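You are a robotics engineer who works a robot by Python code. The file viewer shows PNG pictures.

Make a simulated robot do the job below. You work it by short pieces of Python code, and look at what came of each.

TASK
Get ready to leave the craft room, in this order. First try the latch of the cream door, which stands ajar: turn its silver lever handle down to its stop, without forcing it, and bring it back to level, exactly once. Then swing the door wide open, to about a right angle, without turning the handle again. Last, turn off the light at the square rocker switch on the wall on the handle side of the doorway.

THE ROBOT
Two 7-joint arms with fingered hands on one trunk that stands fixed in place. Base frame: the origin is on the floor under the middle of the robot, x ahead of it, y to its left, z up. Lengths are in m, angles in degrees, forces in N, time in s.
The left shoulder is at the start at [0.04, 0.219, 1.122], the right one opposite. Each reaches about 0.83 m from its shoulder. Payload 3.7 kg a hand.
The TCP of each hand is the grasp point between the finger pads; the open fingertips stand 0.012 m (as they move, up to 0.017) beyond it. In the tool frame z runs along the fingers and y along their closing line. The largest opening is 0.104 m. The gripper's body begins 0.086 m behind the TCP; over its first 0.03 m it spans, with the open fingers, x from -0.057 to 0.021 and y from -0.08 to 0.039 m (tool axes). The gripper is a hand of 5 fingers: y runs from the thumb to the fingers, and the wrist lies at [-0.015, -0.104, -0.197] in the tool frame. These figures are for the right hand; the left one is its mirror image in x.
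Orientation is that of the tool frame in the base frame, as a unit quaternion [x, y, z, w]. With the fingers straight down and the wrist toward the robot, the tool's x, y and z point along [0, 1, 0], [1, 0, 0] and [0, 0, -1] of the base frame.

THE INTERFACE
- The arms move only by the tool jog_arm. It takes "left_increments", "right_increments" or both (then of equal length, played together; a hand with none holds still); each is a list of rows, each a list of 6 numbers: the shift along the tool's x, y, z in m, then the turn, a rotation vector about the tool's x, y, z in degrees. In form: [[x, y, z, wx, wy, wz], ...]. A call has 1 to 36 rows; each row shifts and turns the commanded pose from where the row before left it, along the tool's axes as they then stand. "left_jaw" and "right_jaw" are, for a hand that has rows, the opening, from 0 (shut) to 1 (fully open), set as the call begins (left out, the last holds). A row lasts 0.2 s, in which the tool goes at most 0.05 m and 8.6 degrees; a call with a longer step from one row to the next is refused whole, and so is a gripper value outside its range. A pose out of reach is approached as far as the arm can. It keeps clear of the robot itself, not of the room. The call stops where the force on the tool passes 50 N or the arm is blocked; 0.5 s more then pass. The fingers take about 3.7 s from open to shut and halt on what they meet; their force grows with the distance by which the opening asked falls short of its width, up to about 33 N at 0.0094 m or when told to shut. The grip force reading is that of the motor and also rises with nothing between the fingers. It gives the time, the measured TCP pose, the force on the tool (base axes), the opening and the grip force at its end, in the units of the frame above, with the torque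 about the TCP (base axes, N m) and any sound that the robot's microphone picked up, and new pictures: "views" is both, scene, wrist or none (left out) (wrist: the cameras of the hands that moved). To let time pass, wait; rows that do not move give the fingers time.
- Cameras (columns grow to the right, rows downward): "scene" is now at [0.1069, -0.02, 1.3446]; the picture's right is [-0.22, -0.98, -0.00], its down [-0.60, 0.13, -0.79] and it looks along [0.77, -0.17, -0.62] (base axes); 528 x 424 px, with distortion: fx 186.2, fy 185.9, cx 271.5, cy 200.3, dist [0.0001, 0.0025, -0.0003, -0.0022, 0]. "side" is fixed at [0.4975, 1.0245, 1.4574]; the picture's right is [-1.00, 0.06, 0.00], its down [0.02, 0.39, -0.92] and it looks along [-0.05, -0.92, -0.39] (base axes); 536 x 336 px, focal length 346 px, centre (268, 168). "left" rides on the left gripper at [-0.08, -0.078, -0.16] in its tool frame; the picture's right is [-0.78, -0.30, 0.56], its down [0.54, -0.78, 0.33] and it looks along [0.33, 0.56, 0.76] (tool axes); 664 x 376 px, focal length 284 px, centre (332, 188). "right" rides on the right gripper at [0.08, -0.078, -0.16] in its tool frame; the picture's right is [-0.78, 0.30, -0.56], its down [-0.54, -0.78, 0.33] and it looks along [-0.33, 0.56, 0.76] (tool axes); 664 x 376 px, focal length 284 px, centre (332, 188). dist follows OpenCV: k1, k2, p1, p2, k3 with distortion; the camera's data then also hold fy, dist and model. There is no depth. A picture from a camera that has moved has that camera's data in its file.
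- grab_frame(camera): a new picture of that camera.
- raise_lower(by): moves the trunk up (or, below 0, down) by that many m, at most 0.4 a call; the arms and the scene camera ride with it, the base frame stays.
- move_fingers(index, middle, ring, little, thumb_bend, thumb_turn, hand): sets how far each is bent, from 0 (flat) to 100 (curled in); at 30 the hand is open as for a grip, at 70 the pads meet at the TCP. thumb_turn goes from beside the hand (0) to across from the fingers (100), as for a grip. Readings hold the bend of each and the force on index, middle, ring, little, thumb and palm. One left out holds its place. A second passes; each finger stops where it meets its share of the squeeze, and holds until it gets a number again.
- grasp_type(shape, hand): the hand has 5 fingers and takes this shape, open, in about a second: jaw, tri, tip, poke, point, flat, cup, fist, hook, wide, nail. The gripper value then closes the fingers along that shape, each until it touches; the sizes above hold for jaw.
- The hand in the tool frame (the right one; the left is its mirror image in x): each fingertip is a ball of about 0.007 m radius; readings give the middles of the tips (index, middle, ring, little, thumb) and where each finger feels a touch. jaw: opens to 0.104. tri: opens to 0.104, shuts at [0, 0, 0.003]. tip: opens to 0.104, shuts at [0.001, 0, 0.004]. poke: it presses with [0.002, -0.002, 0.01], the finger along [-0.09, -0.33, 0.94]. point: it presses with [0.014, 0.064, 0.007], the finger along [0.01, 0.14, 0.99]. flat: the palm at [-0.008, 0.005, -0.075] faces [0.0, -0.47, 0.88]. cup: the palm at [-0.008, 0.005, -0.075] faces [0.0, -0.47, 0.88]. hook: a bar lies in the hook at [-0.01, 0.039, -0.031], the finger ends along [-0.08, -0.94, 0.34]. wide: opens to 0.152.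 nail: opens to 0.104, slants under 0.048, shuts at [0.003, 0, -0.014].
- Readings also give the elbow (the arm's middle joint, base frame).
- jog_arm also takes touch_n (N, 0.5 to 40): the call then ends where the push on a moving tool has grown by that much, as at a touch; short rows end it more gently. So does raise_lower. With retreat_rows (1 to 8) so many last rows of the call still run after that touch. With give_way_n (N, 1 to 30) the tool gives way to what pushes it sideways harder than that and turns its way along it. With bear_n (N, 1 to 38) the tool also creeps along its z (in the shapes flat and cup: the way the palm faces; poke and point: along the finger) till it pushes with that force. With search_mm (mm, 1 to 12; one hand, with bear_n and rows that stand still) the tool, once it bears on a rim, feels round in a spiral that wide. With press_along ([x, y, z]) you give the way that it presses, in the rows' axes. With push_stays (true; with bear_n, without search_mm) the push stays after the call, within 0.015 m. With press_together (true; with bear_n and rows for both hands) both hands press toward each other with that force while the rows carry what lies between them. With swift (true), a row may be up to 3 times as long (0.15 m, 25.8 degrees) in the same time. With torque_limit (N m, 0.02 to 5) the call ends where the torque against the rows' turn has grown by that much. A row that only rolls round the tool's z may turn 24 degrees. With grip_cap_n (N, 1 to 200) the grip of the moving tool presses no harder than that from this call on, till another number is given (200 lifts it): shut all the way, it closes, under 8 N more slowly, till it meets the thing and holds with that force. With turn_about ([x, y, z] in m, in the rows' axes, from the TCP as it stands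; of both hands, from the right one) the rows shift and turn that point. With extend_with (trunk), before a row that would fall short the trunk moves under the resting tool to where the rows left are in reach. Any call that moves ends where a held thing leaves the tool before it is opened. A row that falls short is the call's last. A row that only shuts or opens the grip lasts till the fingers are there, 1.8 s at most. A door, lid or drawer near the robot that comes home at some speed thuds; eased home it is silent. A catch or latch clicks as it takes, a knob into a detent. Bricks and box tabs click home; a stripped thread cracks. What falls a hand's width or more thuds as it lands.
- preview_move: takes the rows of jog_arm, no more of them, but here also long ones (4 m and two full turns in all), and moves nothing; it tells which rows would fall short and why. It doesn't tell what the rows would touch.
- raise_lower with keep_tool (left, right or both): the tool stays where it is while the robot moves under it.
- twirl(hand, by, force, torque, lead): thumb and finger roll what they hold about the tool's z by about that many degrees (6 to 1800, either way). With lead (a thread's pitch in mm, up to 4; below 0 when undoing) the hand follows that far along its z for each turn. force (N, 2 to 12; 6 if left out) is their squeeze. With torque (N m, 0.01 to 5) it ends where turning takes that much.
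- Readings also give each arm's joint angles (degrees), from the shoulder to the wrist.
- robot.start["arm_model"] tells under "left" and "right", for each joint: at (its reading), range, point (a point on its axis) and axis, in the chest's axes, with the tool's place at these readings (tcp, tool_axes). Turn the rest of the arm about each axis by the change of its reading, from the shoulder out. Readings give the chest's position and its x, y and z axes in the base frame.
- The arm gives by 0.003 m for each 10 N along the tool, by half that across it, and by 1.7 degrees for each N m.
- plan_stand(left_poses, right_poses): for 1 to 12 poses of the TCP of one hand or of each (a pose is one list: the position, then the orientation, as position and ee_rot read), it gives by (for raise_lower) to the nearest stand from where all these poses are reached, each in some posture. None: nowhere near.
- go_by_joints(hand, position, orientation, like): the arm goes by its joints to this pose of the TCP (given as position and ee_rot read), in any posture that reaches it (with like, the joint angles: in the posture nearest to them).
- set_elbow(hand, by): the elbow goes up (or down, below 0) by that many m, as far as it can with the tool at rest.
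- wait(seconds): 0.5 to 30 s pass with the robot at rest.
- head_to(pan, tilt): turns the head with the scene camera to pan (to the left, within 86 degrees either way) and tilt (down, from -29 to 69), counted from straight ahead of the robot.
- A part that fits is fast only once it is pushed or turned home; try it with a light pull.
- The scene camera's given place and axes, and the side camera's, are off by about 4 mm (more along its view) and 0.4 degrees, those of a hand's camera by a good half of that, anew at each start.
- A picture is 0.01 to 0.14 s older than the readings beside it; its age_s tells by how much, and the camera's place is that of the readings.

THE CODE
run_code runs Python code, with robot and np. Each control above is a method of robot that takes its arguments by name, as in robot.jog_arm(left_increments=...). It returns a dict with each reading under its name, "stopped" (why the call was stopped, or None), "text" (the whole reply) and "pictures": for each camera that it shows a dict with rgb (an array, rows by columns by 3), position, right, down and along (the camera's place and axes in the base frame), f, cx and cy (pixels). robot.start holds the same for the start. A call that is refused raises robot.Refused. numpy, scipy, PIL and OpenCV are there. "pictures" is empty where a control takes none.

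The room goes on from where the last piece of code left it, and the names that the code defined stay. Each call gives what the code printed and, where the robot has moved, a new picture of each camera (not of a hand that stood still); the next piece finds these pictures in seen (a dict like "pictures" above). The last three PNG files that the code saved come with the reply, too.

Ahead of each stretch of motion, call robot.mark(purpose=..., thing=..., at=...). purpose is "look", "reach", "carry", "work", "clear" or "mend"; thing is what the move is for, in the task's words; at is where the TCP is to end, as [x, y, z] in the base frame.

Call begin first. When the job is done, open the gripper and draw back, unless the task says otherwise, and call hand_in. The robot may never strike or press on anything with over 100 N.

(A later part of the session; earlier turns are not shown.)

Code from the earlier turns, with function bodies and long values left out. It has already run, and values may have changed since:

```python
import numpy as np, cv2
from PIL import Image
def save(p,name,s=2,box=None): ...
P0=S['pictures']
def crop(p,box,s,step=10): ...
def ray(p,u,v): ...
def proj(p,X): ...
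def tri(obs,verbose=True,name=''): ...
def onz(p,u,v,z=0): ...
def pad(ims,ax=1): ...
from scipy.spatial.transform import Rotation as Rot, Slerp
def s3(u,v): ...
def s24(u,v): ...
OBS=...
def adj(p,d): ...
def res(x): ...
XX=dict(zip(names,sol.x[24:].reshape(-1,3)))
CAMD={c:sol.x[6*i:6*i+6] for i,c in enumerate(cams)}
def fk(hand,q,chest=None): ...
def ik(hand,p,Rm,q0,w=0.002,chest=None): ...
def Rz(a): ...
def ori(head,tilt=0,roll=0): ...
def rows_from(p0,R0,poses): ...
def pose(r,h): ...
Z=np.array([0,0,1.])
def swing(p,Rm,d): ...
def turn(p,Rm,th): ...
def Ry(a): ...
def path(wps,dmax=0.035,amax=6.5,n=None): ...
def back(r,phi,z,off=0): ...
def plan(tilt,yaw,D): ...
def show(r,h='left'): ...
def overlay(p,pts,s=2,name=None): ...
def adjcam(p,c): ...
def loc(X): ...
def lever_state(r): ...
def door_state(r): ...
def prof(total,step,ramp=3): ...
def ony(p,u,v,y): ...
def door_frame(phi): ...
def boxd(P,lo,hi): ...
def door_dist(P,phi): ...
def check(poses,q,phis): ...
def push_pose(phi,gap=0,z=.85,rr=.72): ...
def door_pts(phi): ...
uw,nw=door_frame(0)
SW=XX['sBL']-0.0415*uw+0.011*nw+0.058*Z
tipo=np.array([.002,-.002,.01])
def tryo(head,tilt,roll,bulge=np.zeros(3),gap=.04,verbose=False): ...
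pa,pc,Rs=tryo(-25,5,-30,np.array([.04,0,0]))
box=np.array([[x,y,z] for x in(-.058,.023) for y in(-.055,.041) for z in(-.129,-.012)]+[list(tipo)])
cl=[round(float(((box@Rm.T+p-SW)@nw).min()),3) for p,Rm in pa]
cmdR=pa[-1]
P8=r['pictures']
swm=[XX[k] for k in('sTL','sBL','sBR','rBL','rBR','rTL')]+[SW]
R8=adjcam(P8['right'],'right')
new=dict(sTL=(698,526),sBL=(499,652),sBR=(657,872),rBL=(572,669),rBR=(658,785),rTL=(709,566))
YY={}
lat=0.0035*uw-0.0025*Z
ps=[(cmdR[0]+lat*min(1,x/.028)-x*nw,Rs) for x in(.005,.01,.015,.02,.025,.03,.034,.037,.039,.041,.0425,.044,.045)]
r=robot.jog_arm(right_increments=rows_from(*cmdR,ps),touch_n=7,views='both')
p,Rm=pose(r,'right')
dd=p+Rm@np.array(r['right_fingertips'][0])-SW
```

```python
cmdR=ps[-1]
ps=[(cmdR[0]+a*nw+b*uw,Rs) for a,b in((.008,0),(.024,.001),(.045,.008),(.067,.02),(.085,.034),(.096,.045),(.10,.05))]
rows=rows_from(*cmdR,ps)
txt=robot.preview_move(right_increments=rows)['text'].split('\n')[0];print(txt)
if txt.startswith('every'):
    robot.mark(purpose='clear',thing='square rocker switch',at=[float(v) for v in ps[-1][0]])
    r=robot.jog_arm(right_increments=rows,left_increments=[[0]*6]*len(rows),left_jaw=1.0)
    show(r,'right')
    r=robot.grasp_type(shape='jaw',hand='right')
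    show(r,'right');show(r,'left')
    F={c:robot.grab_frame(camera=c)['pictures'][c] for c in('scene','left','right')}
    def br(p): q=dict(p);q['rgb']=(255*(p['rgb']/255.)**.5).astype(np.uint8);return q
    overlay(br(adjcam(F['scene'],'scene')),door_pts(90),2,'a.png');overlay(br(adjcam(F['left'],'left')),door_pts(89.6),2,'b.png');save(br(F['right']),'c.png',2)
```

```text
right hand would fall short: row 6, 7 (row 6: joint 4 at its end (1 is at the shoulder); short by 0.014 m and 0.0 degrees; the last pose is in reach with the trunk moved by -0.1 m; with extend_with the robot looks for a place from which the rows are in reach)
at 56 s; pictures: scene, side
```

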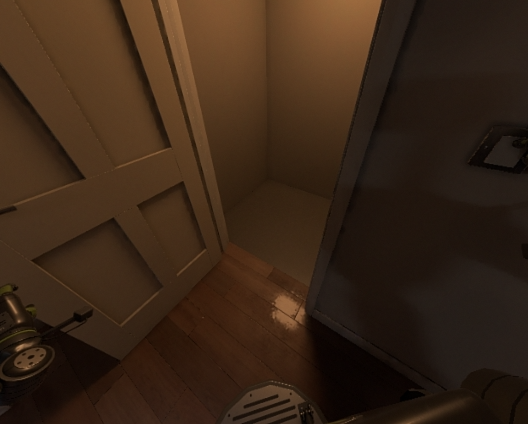

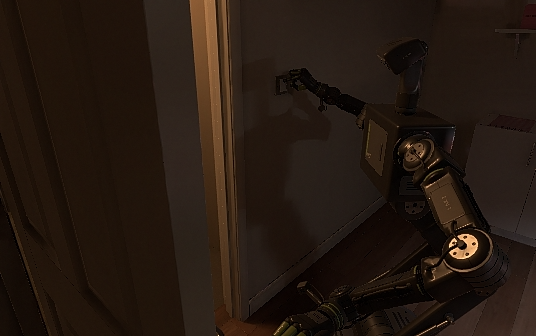

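```python
first=[(cmdR[0]+0.008*nw,Rs),(cmdR[0]+0.022*nw,Rs)]
ok=None
for o,a,b,c in(((-8,12,-25),.11,.02,0),((0,15,-25),.11,.02,0),((-10,25,-25),.11,.05,0)):
    end=(cmdR[0]+a*nw+b*uw+c*Z,ori(*o)); sl=Slerp([0,1],Rot.from_matrix([Rs,end[1]]))
    ps=first+[(first[-1][0]+(end[0]-first[-1][0])*s,sl(s).as_matrix()) for s in(.19,.41,.63,.82,.94,1)]
    rows=rows_from(*cmdR,ps)
    jb=np.array([[x,y,z] for x in(-.058,.024) for y in(-.068,.074) for z in(-.129,.011)])
    cl=[round(float(((box@Rm.T+p-SW)@nw).min()),3) for p,Rm in ps]; cj=((jb@end[1].T+end[0]-SW)@nw).min()
    txt=robot.preview_move(right_increments=rows)['text'].split('\n')[0];print(o,cl,round(cj,3),txt)
    if txt.startswith('every') and cj>.04: ok=rows;break
if ok:
    robot.mark(purpose='clear',thing='square rocker switch',at=[float(v) for v in ps[-1][0]])
    r=robot.jog_arm(right_increments=ok,left_increments=[[0]*6]*len(ok),left_jaw=1.0)
    show(r,'right')
    r=robot.grasp_type(shape='jaw',hand='right')
    show(r,'right');show(r,'left')
    F={c:robot.grab_frame(camera=c)['pictures'][c] for c in('scene','left','right')}
    def br(p): q=dict(p);q['rgb']=(255*(p['rgb']/255.)**.5).astype(np.uint8);return q
    overlay(br(adjcam(F['scene'],'scene')),door_pts(90),2,'a.png');overlay(br(adjcam(F['left'],'left')),door_pts(89.6),2,'b.png');save(br(F['right']),'c.png',2)
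```

```text
(-8, 12, -25) [-0.002, 0.012, 0.025, 0.04, 0.055, 0.069, 0.077, 0.081] 0.062 every row is in reach
t 58.4 stopped None
   right_position [0.2733, -0.4606, 1.2117]
   right_ee_rot [0.459, 0.624, 0.302, 0.555]
   right_wrist_force [0.6, 0.0, -0.5]
   right_ft_torque [-0.01, 0.03, -0.02]
   right_grip_width 0.0
   right_grip_force 0.1
   right_shape poke
   right_bend [71.0, 93.0, 95.0, 96.0, 100.0, 100.0]
   right_finger forces [0.0, 0.0, 0.0, 0.0, 0.1, 0.1]
   right_joint angles [102.2, 146.6, -80.7, 134.4, -162.6, -19.5, -122.7]
   right_elbow [-0.2099, -0.4094, 1.0702]
   right joints allow a turn about the tool's z of [0.0, -50.0]
   chest position [-0.001, 0.0002, 1.1208]
t 59.3 stopped None
   right_position [0.2735, -0.4605, 1.2118]
   right_ee_rot [0.459, 0.624, 0.302, 0.555]
   right_wrist_force [0.9, 0.7, -0.4]
   right_ft_torque [0.0, 0.0, -0.04]
   right_grip_width 0.0975
   right_grip_force 0.1
   right_shape jaw
   right_bend [34.0, 32.0, 35.0, 39.0, 33.0, 97.0]
   right_finger forces [0.0, 0.1, 0.0, 0.0, 0.0, 0.0]
   right_joint angles [102.1, 146.6, -80.7, 134.4, -162.6, -19.5, -122.7]
   right_elbow [-0.2099, -0.4094, 1.0702]
   chest position [-0.001, 0.0002, 1.1208]
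t 59.3 stopped None
   left_position [0.462, 0.5621, 0.8453]
   left_ee_rot [0.358, 0.797, 0.443, 0.201]
   left_wrist_force [-0.3, 0.2, 0.7]
   left_ft_torque [-0.02, 0.05, 0.01]
   left_grip_width 0.0986
   left_grip_force 0.1
   left_shape jaw
   left_bend [30.0, 30.0, 30.0, 30.0, 33.0, 97.0]
   left_finger forces [0.0, 0.1, 0.0, 0.0, 0.1, 0.0]
   left_joint angles [34.5, 78.2, -79.7, 102.5, 141.3, 80.9, -48.3]
   left_elbow [0.0928, 0.5275, 1.0548]
   chest position [-0.001, 0.0002, 1.1208]
at 60 s; pictures: scene, right, left, side, a.png, b.png, c.png
```

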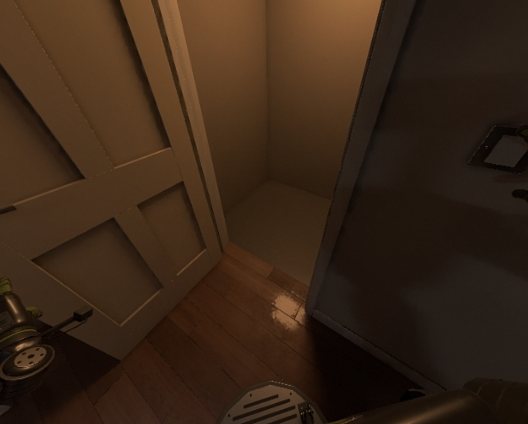

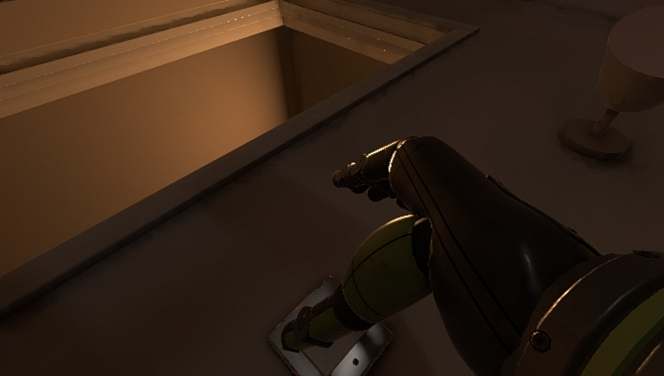

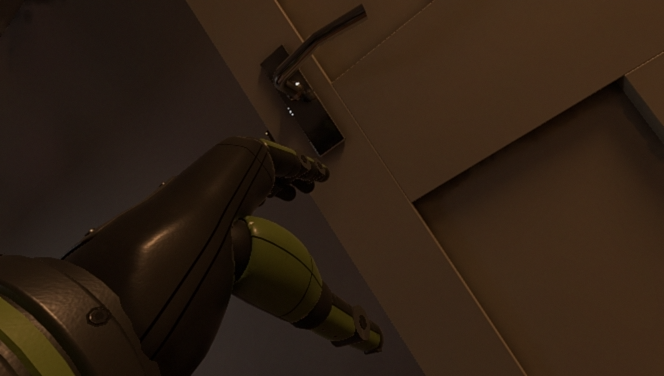

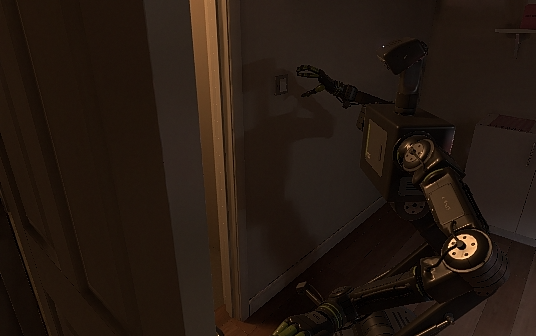

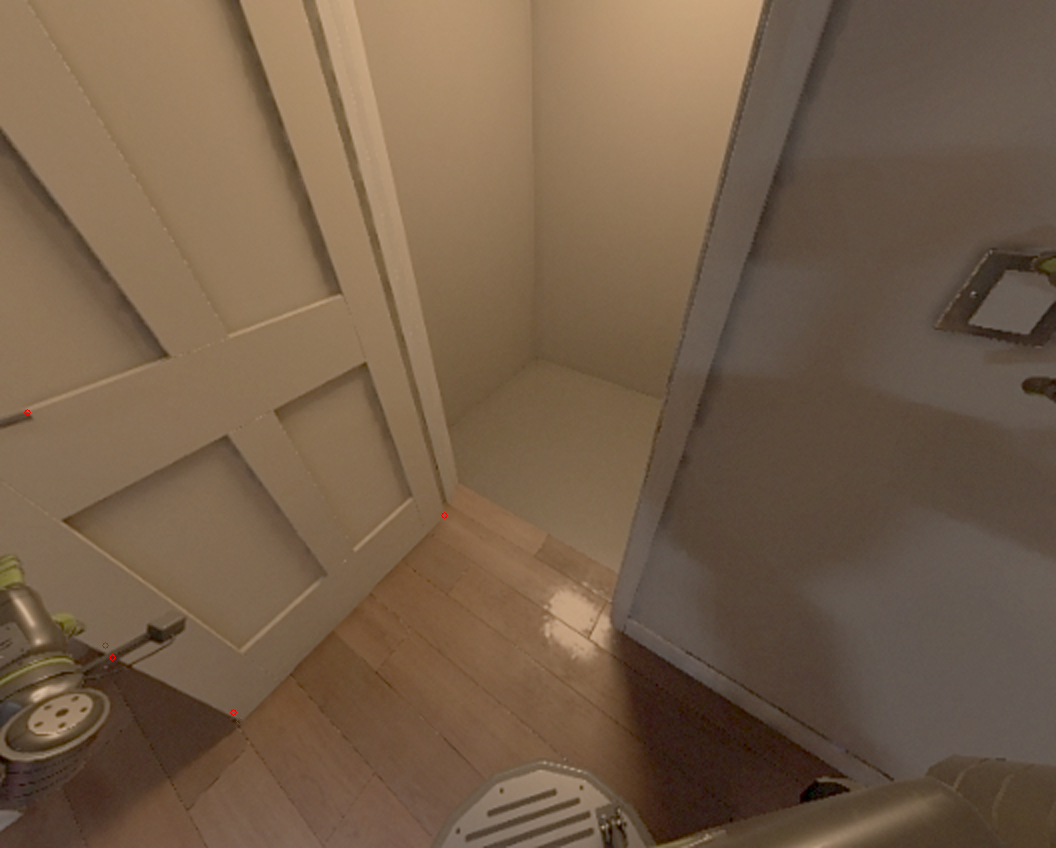

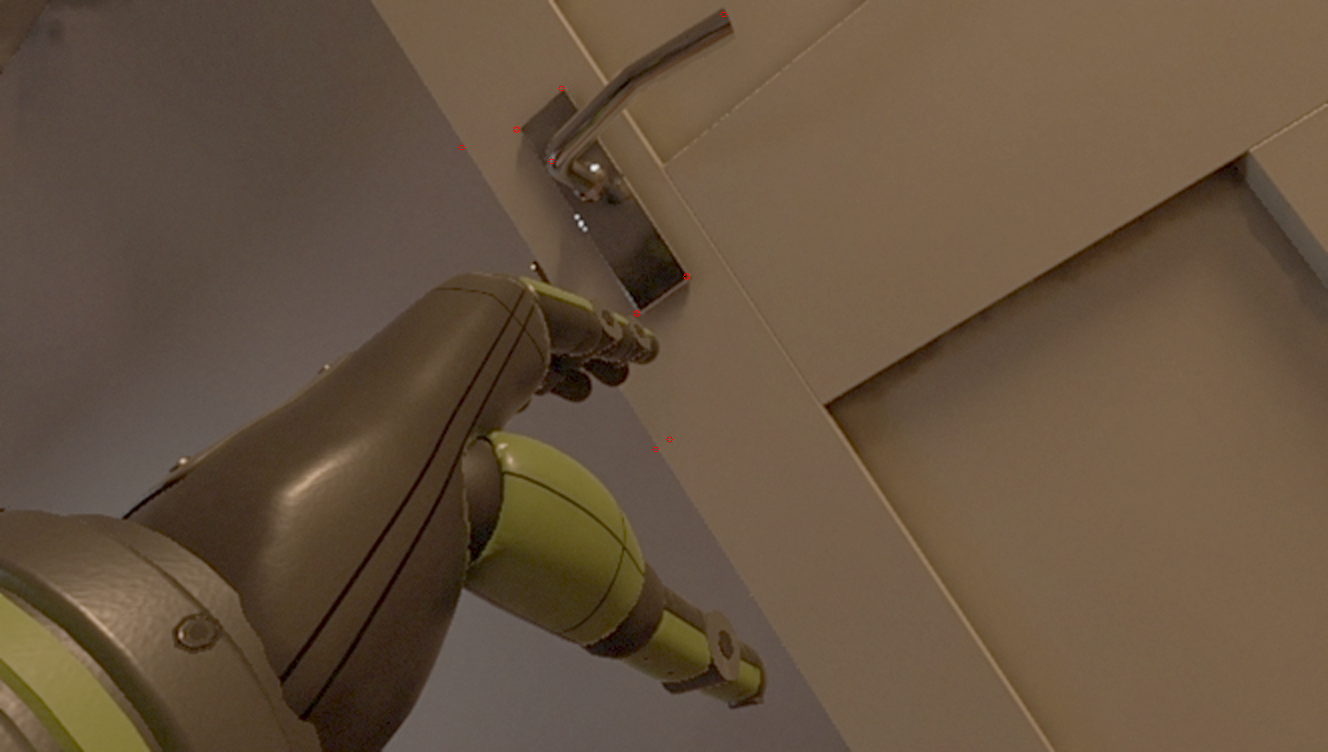

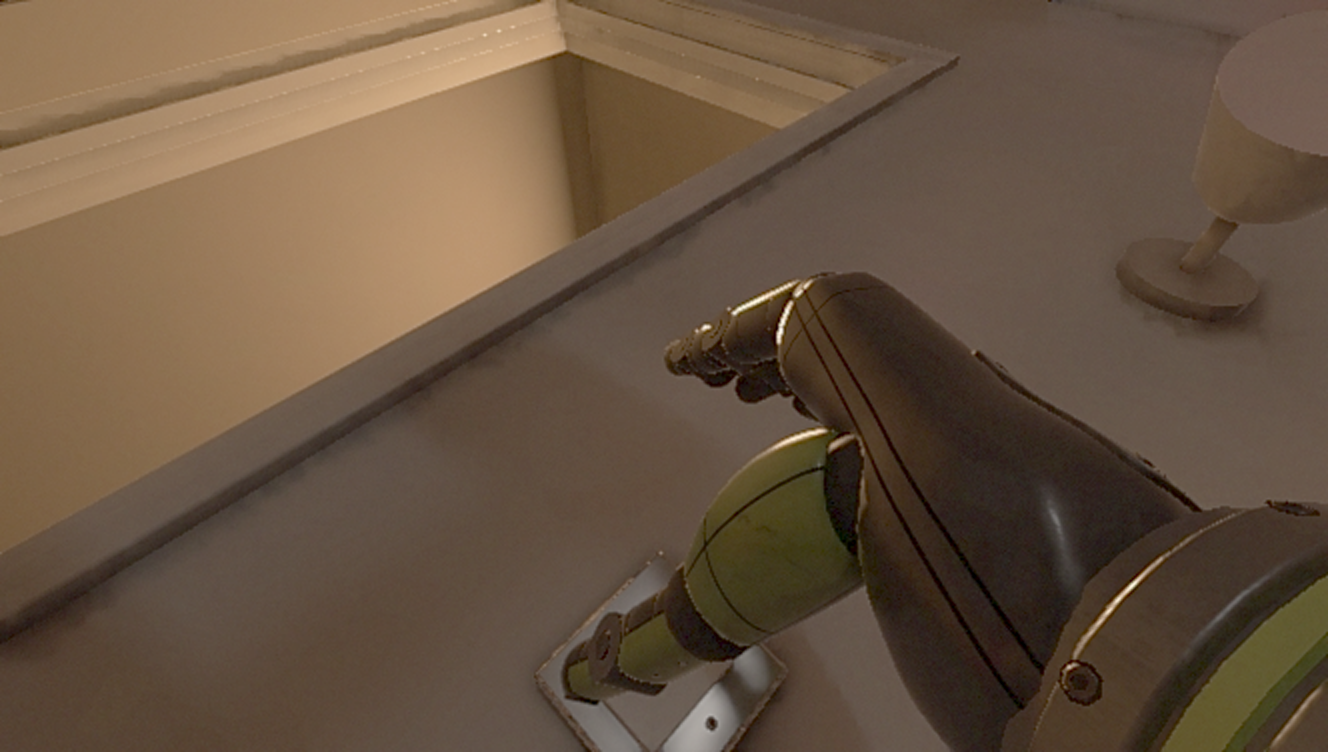

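Request:
hand_in()

```text
Handed in.
```

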